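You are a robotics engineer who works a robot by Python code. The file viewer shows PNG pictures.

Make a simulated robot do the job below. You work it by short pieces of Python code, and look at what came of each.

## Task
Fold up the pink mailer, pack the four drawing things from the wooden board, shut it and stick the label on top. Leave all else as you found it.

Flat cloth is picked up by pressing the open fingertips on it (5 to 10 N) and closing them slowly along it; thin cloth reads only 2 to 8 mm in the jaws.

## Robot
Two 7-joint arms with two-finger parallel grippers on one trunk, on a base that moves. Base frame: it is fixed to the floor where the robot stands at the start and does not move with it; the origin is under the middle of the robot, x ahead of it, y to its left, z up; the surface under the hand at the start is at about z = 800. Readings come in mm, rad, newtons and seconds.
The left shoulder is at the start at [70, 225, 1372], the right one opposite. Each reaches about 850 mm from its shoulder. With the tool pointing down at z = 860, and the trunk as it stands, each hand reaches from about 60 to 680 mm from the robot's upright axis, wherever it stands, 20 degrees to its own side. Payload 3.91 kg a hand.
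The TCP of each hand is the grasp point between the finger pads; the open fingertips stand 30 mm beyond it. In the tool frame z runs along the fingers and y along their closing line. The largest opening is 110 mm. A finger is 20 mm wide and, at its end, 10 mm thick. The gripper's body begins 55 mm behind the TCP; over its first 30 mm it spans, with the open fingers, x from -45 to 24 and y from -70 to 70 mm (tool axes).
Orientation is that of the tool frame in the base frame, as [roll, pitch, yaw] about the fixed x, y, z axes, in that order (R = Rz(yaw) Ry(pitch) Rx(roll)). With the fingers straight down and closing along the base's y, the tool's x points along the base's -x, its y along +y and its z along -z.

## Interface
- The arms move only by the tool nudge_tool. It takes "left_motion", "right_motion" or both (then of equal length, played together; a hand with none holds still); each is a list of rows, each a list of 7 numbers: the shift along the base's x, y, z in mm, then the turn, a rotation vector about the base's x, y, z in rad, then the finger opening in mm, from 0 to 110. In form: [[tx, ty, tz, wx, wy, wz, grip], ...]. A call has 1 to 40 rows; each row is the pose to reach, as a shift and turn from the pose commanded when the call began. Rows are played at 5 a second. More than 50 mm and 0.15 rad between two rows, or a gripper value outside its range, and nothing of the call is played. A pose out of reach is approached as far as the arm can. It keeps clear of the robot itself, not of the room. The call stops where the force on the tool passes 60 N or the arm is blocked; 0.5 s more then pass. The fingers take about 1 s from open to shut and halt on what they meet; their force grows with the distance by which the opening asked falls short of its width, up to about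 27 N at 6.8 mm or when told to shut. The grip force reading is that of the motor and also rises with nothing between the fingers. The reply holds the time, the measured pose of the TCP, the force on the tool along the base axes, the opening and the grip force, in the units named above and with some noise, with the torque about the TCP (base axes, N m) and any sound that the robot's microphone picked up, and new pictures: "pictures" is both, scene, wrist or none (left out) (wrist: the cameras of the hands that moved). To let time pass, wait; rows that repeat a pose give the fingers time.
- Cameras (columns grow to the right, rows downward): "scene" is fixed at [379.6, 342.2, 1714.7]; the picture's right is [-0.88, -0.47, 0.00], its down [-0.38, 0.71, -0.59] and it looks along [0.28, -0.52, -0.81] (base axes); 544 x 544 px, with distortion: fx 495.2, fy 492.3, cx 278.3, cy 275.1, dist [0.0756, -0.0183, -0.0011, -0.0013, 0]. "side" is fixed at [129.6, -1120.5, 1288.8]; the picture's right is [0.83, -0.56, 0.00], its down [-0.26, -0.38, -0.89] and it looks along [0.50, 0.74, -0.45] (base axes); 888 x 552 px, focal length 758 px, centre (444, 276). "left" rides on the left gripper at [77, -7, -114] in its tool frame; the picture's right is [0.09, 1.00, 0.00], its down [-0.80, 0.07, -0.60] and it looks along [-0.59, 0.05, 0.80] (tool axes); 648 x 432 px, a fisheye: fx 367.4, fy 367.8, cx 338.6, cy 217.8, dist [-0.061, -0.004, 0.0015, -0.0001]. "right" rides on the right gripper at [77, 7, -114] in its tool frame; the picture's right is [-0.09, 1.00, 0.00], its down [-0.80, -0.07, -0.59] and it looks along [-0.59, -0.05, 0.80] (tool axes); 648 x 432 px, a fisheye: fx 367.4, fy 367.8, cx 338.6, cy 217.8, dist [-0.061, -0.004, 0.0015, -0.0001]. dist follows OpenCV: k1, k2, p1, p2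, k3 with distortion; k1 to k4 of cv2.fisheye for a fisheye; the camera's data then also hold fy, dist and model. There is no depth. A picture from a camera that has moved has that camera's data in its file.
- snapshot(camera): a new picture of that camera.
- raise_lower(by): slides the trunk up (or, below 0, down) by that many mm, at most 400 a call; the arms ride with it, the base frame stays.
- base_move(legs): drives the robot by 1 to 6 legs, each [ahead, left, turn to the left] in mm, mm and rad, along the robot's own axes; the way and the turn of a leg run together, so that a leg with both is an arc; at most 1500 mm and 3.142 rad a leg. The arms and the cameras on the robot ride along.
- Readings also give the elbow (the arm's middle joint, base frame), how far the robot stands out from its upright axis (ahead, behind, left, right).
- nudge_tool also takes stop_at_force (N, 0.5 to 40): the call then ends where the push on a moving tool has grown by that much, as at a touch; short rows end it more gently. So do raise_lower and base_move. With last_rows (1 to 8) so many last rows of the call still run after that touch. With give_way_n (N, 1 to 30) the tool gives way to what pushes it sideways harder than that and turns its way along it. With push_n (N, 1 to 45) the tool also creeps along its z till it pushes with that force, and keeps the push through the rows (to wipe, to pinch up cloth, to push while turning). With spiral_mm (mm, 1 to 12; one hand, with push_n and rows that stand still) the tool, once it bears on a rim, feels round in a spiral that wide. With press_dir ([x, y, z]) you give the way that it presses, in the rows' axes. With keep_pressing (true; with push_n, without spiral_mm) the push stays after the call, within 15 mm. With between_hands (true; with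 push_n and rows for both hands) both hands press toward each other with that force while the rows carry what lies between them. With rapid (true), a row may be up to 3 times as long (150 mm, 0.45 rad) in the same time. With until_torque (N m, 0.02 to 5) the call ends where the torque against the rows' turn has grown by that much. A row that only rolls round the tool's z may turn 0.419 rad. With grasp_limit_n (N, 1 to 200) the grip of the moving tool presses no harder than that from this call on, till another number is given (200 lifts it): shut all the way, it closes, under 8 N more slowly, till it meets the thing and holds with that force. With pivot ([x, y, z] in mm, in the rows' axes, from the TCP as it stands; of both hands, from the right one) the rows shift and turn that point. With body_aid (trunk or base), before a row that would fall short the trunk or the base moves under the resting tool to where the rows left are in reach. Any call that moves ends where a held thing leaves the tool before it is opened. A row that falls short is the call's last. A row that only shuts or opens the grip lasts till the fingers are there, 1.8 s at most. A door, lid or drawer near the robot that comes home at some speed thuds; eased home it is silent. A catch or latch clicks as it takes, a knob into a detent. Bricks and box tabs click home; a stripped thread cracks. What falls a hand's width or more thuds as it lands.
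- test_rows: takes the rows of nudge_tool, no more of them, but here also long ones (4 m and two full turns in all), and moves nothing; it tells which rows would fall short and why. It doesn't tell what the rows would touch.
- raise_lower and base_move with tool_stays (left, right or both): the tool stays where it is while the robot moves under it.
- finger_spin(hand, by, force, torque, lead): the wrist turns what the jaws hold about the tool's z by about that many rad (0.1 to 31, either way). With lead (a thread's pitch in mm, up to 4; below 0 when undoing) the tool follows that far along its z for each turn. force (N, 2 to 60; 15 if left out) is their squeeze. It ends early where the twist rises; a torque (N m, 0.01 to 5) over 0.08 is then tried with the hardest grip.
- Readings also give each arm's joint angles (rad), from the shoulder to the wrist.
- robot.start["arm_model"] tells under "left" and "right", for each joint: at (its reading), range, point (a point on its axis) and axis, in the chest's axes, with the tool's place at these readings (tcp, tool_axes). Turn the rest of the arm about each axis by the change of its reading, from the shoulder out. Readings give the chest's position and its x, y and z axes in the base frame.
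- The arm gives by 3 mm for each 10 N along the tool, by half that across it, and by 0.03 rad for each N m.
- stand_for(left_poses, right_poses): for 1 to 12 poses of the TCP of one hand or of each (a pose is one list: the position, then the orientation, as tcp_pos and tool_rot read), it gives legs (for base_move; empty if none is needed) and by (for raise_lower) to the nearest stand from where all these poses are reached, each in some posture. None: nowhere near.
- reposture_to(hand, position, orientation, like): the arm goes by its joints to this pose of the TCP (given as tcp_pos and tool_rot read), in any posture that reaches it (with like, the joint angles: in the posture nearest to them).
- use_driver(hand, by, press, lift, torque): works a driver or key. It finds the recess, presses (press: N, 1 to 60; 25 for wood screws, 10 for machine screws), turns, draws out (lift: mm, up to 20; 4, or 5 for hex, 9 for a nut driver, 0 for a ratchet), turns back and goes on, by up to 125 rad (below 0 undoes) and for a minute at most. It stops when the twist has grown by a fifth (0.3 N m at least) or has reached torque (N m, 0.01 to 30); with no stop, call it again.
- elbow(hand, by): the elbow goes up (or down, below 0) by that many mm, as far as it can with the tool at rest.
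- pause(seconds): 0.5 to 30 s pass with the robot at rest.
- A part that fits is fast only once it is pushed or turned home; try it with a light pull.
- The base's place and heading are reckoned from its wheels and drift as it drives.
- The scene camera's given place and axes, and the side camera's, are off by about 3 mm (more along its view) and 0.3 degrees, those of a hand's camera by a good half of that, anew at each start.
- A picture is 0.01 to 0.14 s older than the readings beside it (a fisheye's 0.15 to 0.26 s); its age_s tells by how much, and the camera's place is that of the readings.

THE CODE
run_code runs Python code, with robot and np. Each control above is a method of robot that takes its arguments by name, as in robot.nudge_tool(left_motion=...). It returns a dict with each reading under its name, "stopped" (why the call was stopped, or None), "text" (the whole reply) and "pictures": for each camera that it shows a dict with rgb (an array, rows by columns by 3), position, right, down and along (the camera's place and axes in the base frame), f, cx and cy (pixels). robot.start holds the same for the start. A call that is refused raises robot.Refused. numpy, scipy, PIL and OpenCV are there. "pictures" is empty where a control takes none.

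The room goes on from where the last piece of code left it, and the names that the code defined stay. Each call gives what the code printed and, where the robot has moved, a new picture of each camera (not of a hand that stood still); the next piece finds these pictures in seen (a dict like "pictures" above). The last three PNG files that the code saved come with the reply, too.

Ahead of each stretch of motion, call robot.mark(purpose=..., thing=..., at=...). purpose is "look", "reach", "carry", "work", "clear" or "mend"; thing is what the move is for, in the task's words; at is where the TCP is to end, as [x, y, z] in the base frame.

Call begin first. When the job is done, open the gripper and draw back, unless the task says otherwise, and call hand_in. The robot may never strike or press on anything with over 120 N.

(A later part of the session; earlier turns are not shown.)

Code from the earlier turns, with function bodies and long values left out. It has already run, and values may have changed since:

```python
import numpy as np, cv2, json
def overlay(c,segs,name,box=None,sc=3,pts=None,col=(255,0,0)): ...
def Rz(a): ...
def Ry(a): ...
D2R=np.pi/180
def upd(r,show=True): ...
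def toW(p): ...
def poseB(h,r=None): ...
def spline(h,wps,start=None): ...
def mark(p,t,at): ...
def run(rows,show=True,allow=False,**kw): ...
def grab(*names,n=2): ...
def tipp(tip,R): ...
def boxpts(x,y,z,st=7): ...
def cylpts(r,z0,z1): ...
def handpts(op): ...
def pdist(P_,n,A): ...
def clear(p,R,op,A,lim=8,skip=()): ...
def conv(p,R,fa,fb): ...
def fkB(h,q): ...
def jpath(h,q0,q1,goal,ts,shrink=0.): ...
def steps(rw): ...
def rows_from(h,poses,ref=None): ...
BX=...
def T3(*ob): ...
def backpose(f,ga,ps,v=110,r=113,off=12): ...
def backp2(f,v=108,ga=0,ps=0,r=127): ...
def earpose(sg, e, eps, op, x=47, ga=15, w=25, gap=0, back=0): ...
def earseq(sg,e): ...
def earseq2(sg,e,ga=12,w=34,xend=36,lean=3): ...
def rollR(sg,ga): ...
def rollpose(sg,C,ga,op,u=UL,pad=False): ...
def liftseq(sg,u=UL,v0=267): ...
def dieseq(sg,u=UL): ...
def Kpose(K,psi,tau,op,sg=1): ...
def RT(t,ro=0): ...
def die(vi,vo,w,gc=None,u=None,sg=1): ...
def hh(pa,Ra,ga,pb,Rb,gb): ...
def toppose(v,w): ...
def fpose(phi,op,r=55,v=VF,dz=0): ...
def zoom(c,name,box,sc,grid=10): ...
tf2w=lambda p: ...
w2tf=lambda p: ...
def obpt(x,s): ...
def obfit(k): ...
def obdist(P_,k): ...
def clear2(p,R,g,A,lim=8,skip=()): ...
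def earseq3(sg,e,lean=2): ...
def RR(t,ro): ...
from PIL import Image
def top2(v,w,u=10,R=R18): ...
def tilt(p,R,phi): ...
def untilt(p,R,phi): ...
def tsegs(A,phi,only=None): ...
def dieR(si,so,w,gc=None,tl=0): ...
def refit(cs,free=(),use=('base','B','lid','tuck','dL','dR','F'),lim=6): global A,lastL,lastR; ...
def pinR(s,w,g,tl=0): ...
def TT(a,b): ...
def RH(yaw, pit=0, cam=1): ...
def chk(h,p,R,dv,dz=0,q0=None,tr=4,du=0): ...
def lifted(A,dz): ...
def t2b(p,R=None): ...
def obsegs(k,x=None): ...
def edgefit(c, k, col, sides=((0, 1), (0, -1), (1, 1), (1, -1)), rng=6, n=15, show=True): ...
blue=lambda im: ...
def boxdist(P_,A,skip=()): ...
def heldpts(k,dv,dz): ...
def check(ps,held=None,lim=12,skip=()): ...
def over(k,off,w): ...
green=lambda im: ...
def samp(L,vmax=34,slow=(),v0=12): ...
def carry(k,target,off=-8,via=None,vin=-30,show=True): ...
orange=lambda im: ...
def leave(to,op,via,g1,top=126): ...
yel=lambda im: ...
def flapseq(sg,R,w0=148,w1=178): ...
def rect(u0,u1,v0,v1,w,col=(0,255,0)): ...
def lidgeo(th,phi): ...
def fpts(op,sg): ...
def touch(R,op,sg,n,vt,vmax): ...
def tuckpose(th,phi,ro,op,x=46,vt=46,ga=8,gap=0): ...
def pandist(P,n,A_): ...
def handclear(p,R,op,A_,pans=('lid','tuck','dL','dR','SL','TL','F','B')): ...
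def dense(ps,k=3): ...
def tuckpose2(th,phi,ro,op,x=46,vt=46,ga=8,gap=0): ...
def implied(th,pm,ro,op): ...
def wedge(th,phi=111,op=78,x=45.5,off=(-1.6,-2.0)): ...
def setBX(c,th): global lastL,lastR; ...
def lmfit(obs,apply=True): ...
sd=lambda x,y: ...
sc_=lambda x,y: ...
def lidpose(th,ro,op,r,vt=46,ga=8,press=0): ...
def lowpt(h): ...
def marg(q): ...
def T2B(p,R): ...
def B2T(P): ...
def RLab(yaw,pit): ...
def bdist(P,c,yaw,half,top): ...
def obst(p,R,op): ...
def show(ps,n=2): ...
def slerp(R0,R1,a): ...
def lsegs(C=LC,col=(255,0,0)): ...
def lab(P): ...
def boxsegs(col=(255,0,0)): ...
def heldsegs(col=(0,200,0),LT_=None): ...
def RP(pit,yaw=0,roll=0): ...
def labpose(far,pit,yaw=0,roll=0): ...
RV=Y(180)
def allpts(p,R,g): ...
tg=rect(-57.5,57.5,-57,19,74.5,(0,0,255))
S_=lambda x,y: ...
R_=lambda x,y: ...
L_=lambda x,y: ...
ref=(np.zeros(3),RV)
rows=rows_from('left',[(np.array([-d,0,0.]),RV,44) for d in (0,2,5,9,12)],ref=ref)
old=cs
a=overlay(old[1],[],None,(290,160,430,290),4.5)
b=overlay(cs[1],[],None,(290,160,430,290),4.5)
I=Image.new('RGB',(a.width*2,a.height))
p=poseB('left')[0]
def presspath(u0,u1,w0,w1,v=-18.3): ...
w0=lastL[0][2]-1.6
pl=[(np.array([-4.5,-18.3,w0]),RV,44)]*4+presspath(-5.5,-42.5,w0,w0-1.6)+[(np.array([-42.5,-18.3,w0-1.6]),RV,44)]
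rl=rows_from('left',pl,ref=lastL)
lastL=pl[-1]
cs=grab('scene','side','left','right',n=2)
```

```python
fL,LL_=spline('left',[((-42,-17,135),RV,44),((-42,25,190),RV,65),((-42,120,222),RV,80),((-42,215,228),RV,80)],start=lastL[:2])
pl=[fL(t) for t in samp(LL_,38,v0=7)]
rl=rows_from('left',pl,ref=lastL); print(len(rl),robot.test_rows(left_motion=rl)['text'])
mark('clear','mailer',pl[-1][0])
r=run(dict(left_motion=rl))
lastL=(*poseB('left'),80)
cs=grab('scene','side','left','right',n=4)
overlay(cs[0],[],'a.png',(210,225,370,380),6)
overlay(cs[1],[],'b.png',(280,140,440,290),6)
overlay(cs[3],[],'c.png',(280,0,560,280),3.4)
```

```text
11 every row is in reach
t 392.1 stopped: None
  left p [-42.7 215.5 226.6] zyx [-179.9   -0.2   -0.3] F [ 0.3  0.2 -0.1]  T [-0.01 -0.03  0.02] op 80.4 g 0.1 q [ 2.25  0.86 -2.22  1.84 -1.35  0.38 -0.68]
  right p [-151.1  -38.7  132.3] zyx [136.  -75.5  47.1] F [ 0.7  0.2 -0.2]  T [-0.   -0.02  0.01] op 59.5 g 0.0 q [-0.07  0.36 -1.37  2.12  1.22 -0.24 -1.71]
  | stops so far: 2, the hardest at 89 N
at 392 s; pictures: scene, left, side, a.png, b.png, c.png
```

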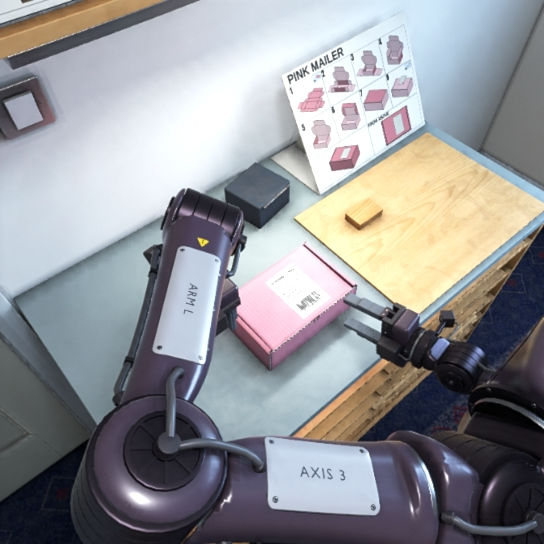

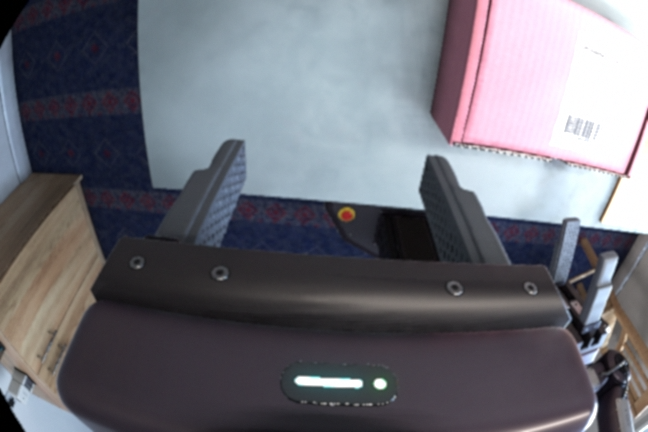

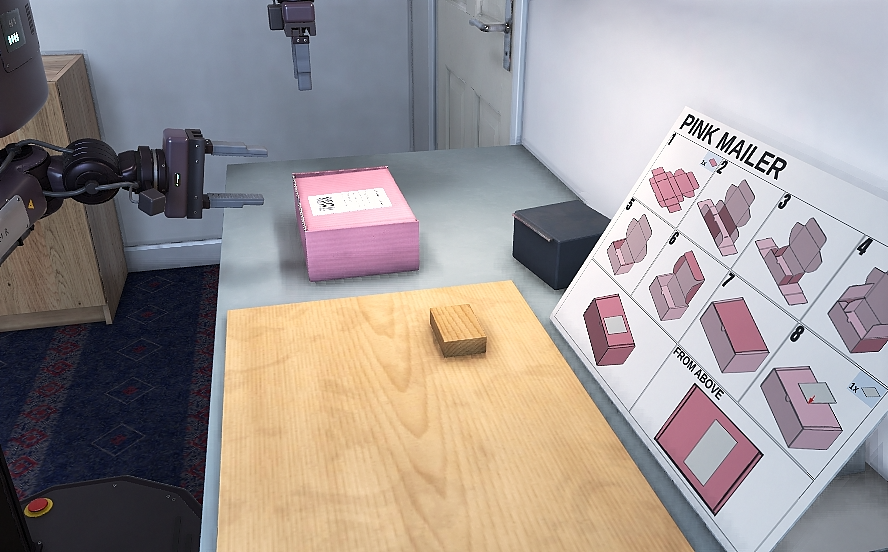

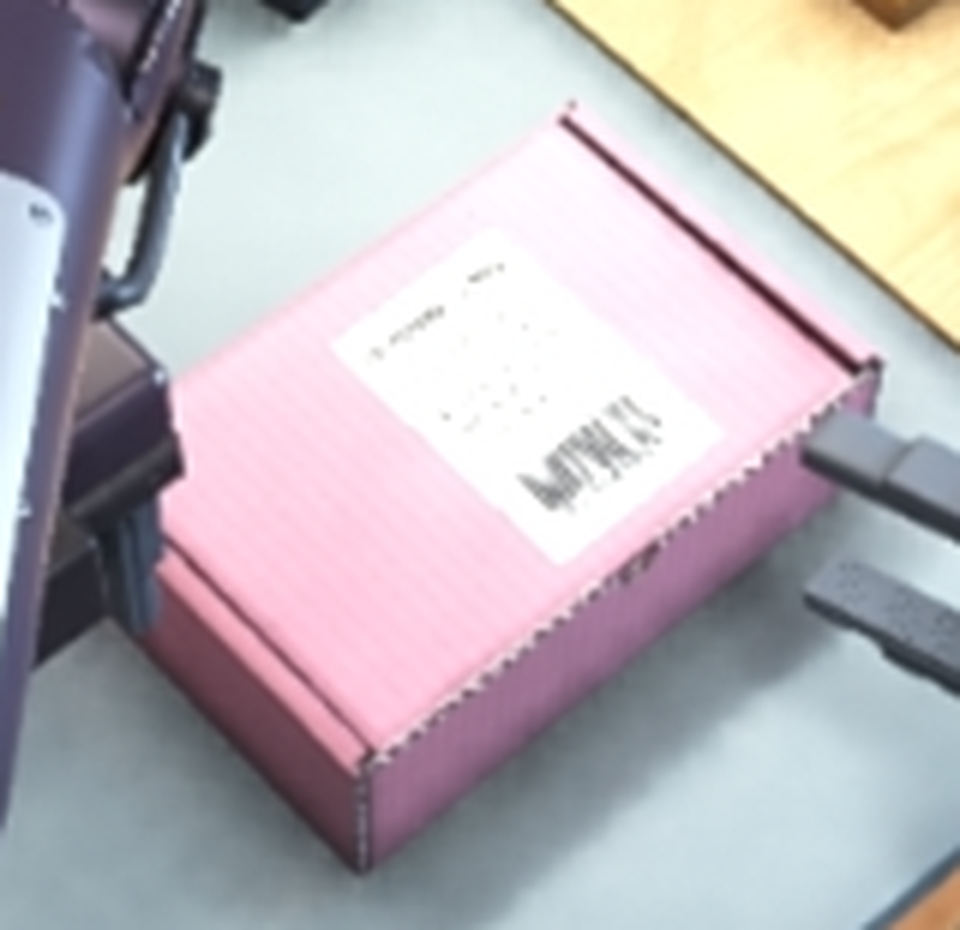

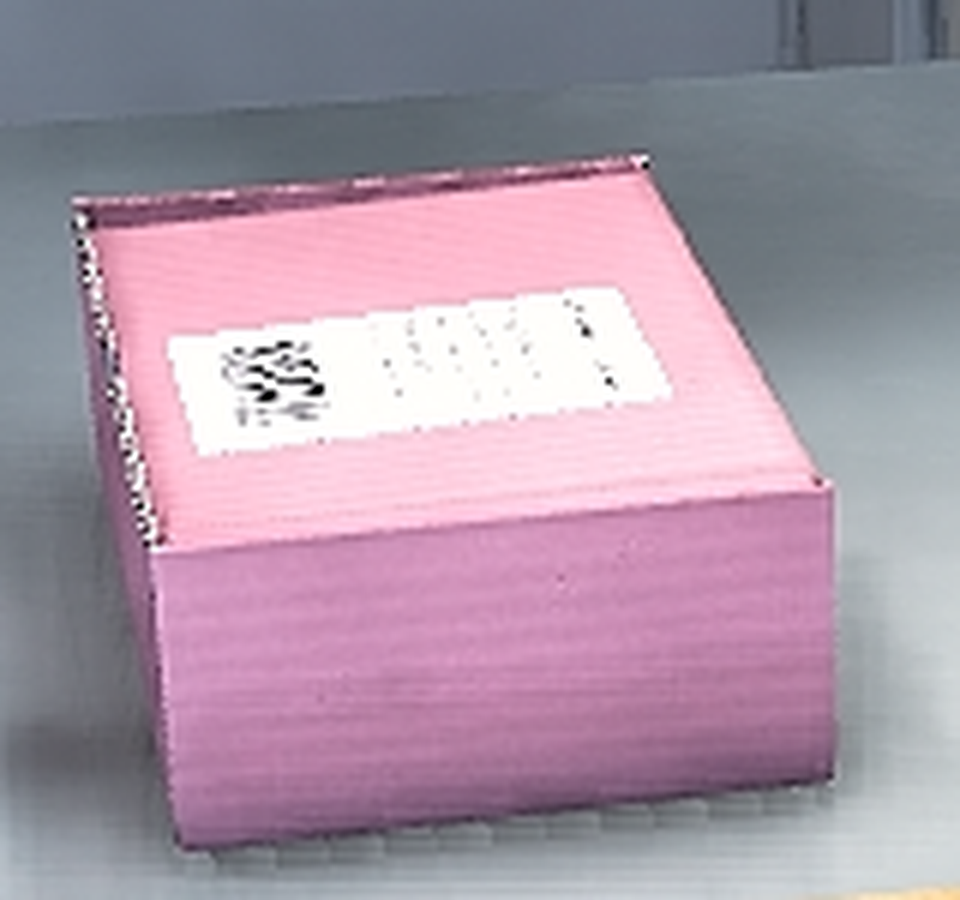

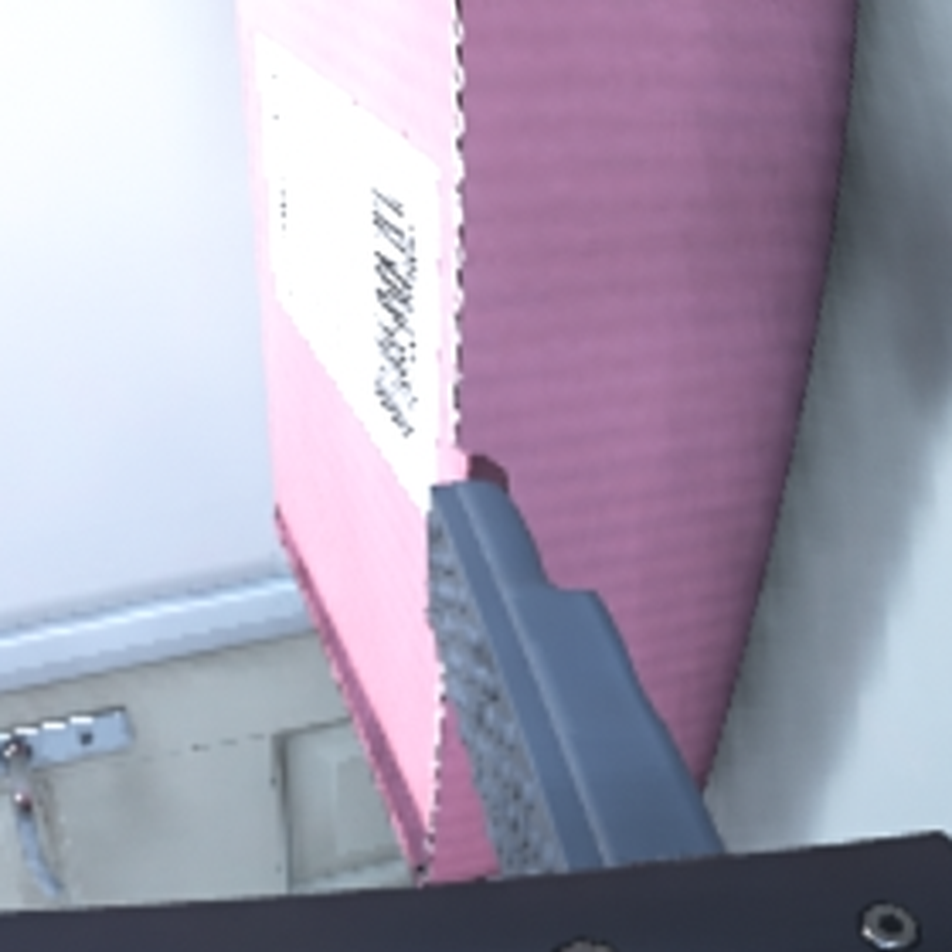

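```python
lastR=(*poseB('right'),60)
d=np.array([-22,-65,92.])
pr=[(lastR[0]+d*t,lastR[1],60+20*min(1,2*t)) for t in samp(np.linalg.norm(d),34,v0=10)]
rr=rows_from('right',pr,ref=lastR); t_=robot.test_rows(right_motion=rr)['text']; print(t_)
if 'every row' in t_:
    mark('clear','mailer',pr[-1][0])
    r=run(dict(right_motion=rr))
    old=grab('side',n=4)[0]
    r=upd(robot.pause(seconds=4))
    cs=grab('scene','side',n=4)
    a=overlay(old,[],None,(285,160,430,290),4.4); b=overlay(cs[1],[],None,(285,160,430,290),4.4)
    I=Image.new('RGB',(a.width*2,a.height)); I.paste(a,(0,0)); I.paste(b,(a.width,0)); I.save('b.png')
    s0=robot.start['pictures']
    I=Image.new('RGB',(888,1104)); I.paste(Image.fromarray(s0['side']['rgb']),(0,0)); I.paste(Image.fromarray(cs[1]['rgb']),(0,552)); I.save('a.png')
    I=Image.new('RGB',(1088,544)); I.paste(Image.fromarray(s0['scene']['rgb']),(0,0)); I.paste(Image.fromarray(cs[0]['rgb']),(544,0)); I.save('c.png')
```

```text
right hand would fall short: row 3, 4, 5, 6 (row 3: the arm would meet the robot's body; short by 32.0 mm and 0.0 rad; the last pose is in reach with the trunk moved by 100.0 mm; with body_aid the robot looks for a place from which the rows are in reach)
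at 392 s; pictures: scene, side
```

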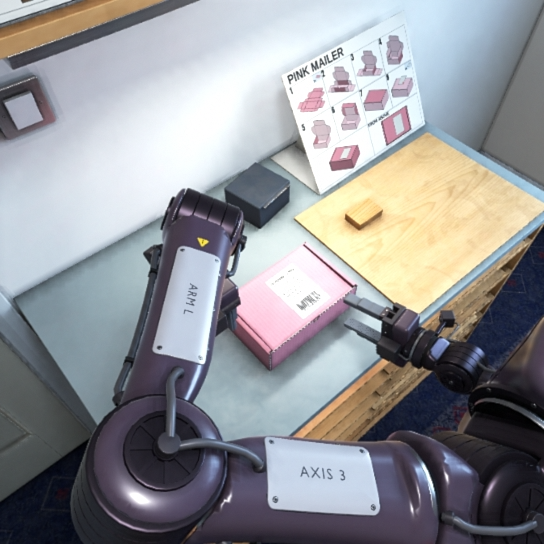

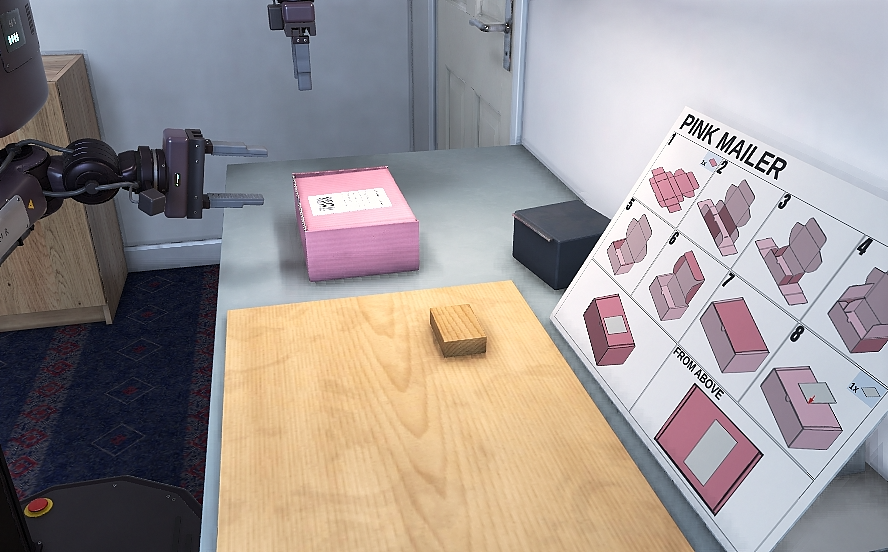

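```python
for d,yaw,pit in (((0,-60,95),0,0),((10,-90,95),0,0),((0,-80,100),15,0),((0,-60,110),0,-12),((0,-70,110),15,15),((10,-150,70),0,0)):
    d=np.array(d,float); Rn=Rz(yaw*D2R)@Ry(pit*D2R)@lastR[1]
    pr=[(lastR[0]+d*t,slerp(lastR[1],Rn,t),80) for t in samp(np.linalg.norm(d),34,v0=10)]
    c=obst(*pr[-1]); print(d,yaw,pit,round(min(v for k,v in c.items() if k[1]=='box')),robot.test_rows(right_motion=rows_from('right',pr,ref=lastR))['text'][:110])
```

```text
[  0. -60.  95.] 0 0 108 right hand would fall short: row 3, 4, 5, 6 (row 3: the arm would meet the robot's body; short by 34.0 mm and 
[ 10. -90.  95.] 0 0 104 right hand would fall short: row 3, 4, 5, 6, 7 (row 3: the arm would meet the robot's body; short by 27.0 mm a
[  0. -80. 100.] 15 0 112 right hand would fall short: row 3, 4, 5, 6, 7 (row 3: the arm would meet the robot's body; short by 26.0 mm a
[  0. -60. 110.] 0 -12 122 right hand would fall short: row 3, 4, 5, 6, 7 (row 3: the arm would meet the robot's body; short by 21.0 mm a
[  0. -70. 110.] 15 15 124 right hand would fall short: row 2, 3, 4, 5, 6, 7 (row 2: the arm would meet the robot's body; short by 10.0 m
[  10. -150.   70.] 0 0 99 right hand would fall short: row 4, 5, 6, 7, 8 (row 4: the arm would meet the robot's body; short by 31.0 mm a
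at 392 s; pictures: scene, side
```

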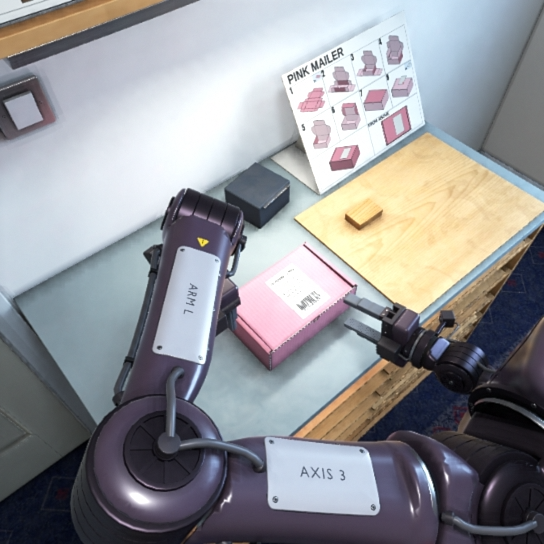

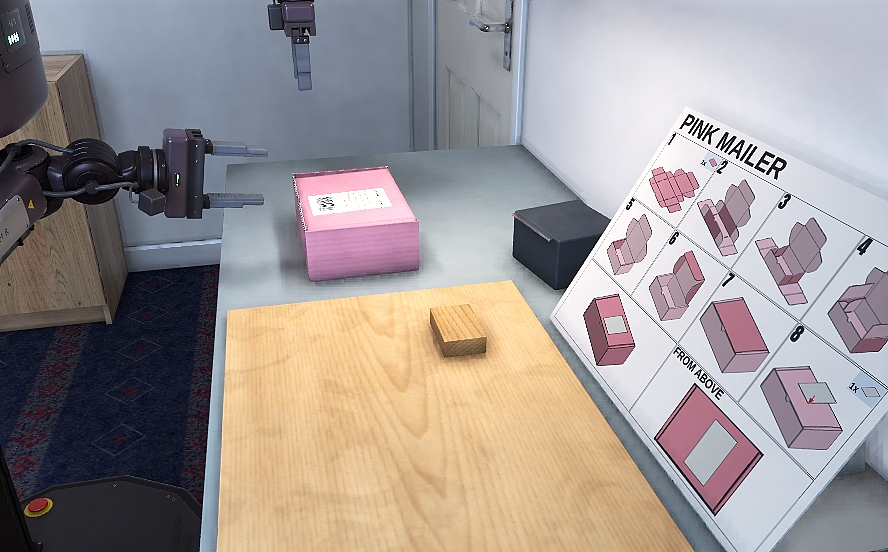

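```python
mark('clear','mailer',lastR[0]+[0,0,100])
r=upd(robot.raise_lower(by=100))
old=grab('side',n=4)[0]
r=upd(robot.pause(seconds=3))
cs=grab('scene','side',n=4)
a=overlay(old,[],None,(285,160,430,290),4.4); b=overlay(cs[1],[],None,(285,160,430,290),4.4)
I=Image.new('RGB',(a.width*2,a.height)); I.paste(a,(0,0)); I.paste(b,(a.width,0)); I.save('b.png')
s0=robot.start['pictures']
I=Image.new('RGB',(888,1104)); I.paste(Image.fromarray(s0['side']['rgb']),(0,0)); I.paste(Image.fromarray(cs[1]['rgb']),(0,552)); I.save('a.png')
I=Image.new('RGB',(1088,544)); I.paste(Image.fromarray(s0['scene']['rgb']),(0,0)); I.paste(Image.fromarray(cs[0]['rgb']),(544,0)); I.save('c.png')
```

```text
t 393.9 stopped: None
  left p [-42.7 215.  324.7] zyx [-179.9   -0.2   -0.3] F [ 0.6  0.4 -0.4]  T [-0.    0.03 -0.01] op 80.4 g 0.0 q [ 2.26  0.86 -2.23  1.84 -1.34  0.38 -0.67]
  right p [-149.8  -38.2  231.9] zyx [135.6 -75.6  46.8] F [-0.6 -0.2  0.6]  T [0.04 0.   0.01] op 59.5 g 0.1 q [-0.07  0.35 -1.36  2.12  1.22 -0.24 -1.71]
  | stops so far: 2, the hardest at 89 N
t 396.9 stopped: None
  left p [-42.7 215.6 326.5] zyx [-179.9   -0.2   -0.3] F [ 0.3 -1.  -0.3] Fm [0.17 0.03 0.06] T [-0.    0.01 -0.05] op 80.4 g 0.0 q [ 2.26  0.86 -2.23  1.84 -1.34  0.38 -0.67]
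  right p [-150.1  -38.2  232.4] zyx [135.6 -75.6  46.8] F [ 0.1 -0.4  0.4] Fm [-0.05 -0.13  0.05] T [ 0.   -0.04  0.02] op 59.5 g 0.0 q [-0.07  0.35 -1.36  2.12  1.22 -0.24 -1.71]
  | stops so far: 2, the hardest at 89 N
at 397 s; pictures: scene, right, left, side, b.png, a.png, c.png
```

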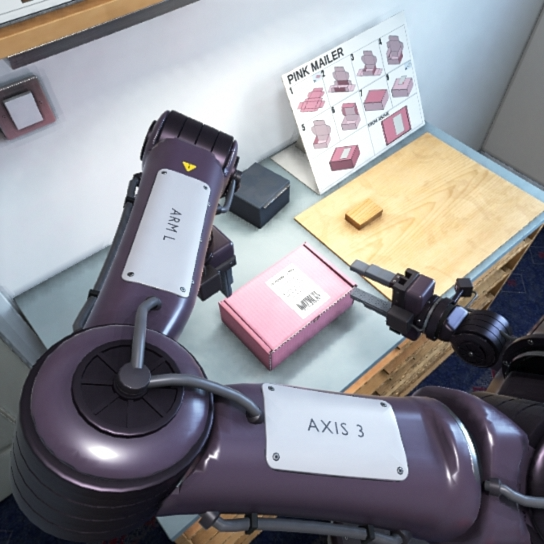

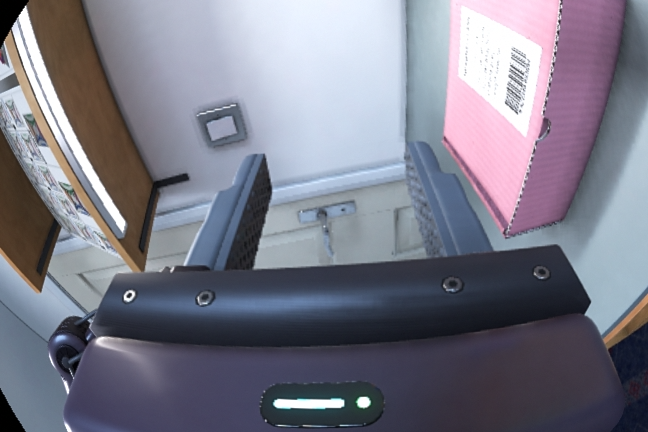

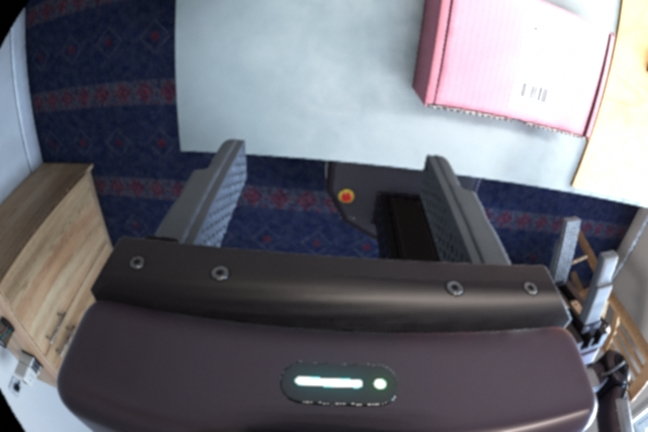

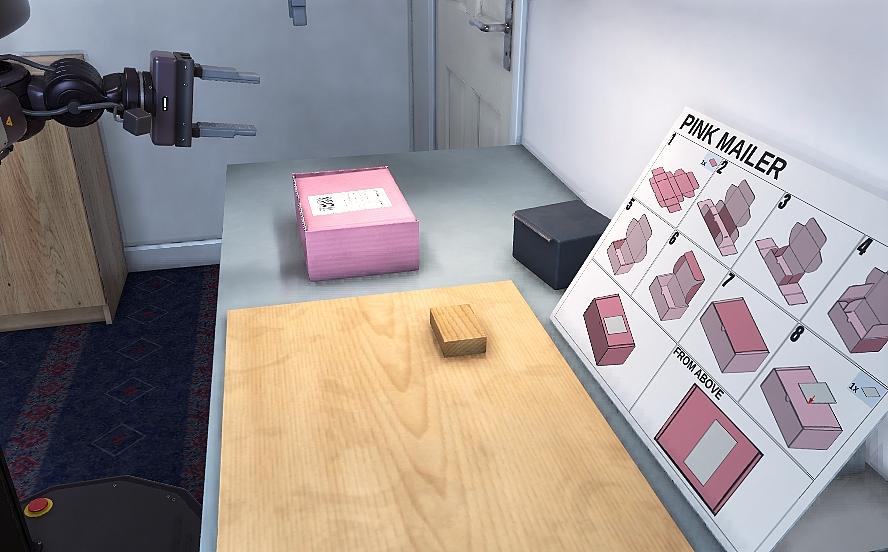

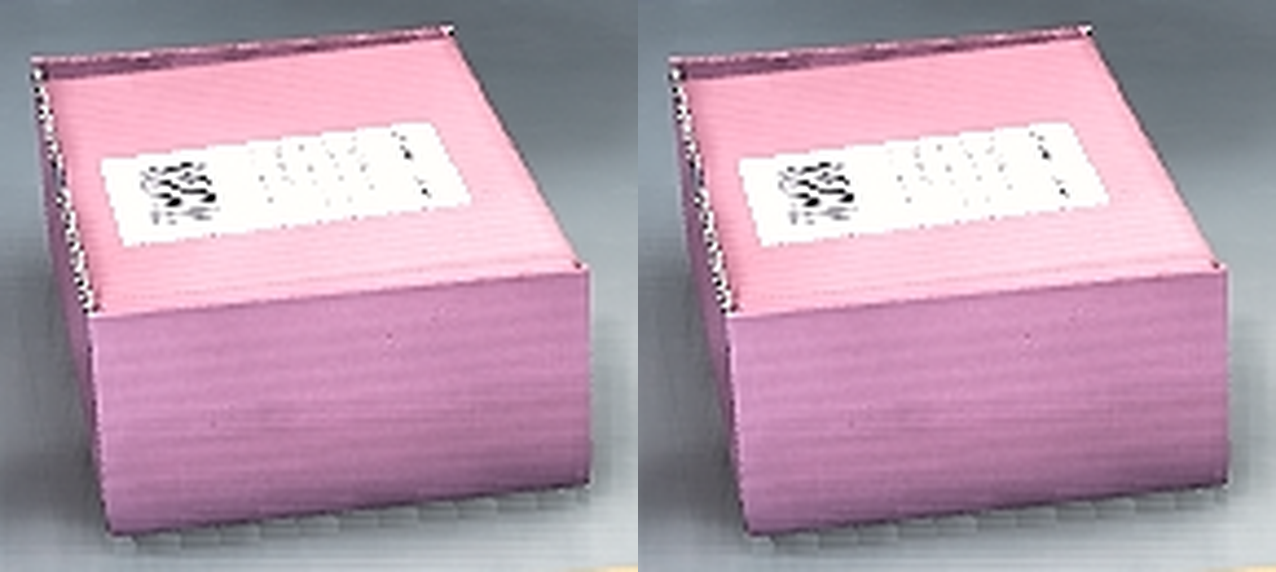

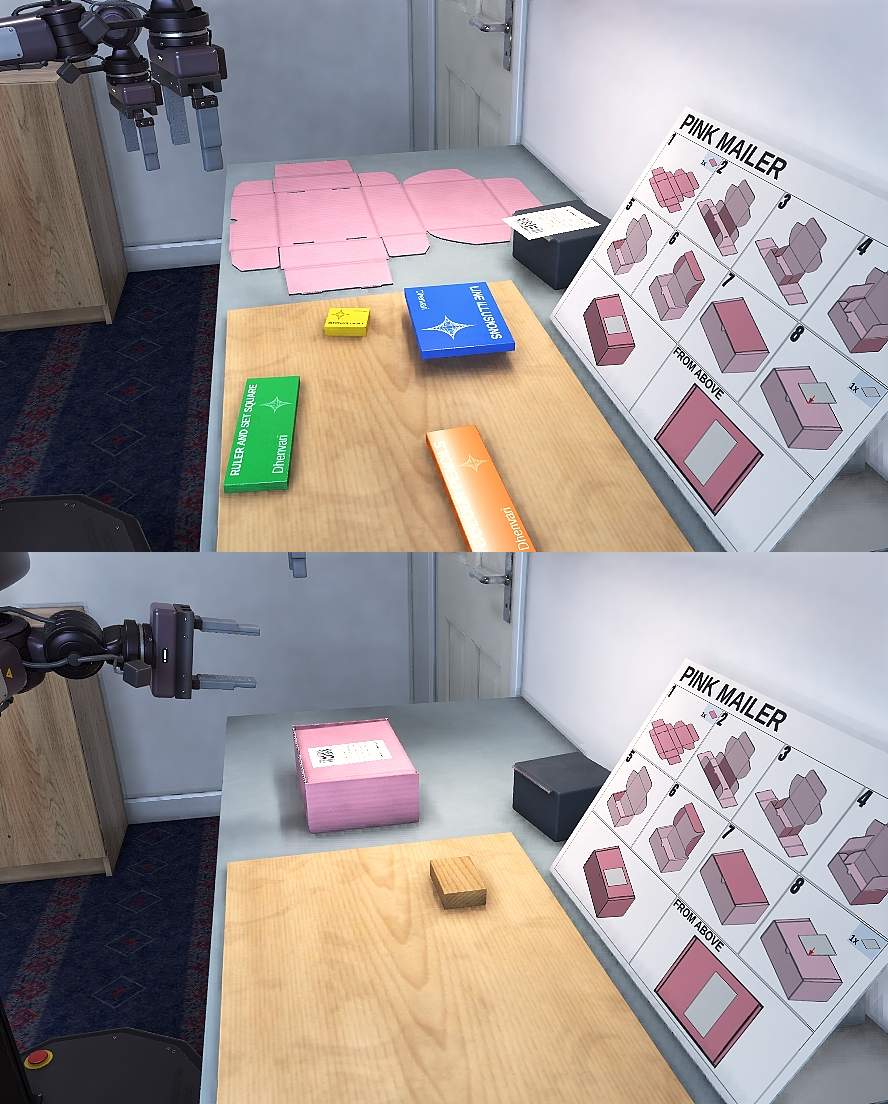

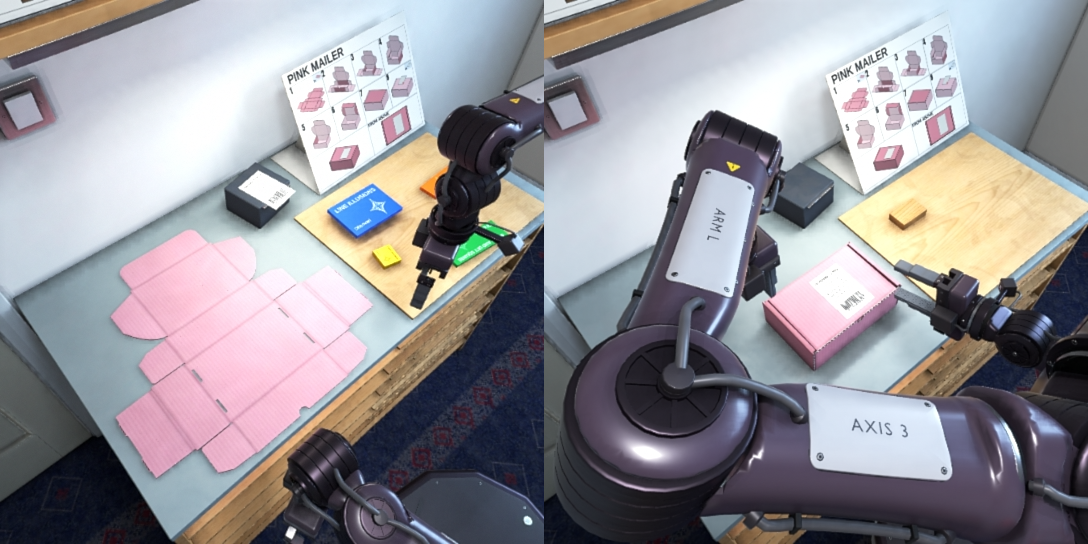

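Request:
hand_in()

```text
Handed in.
```

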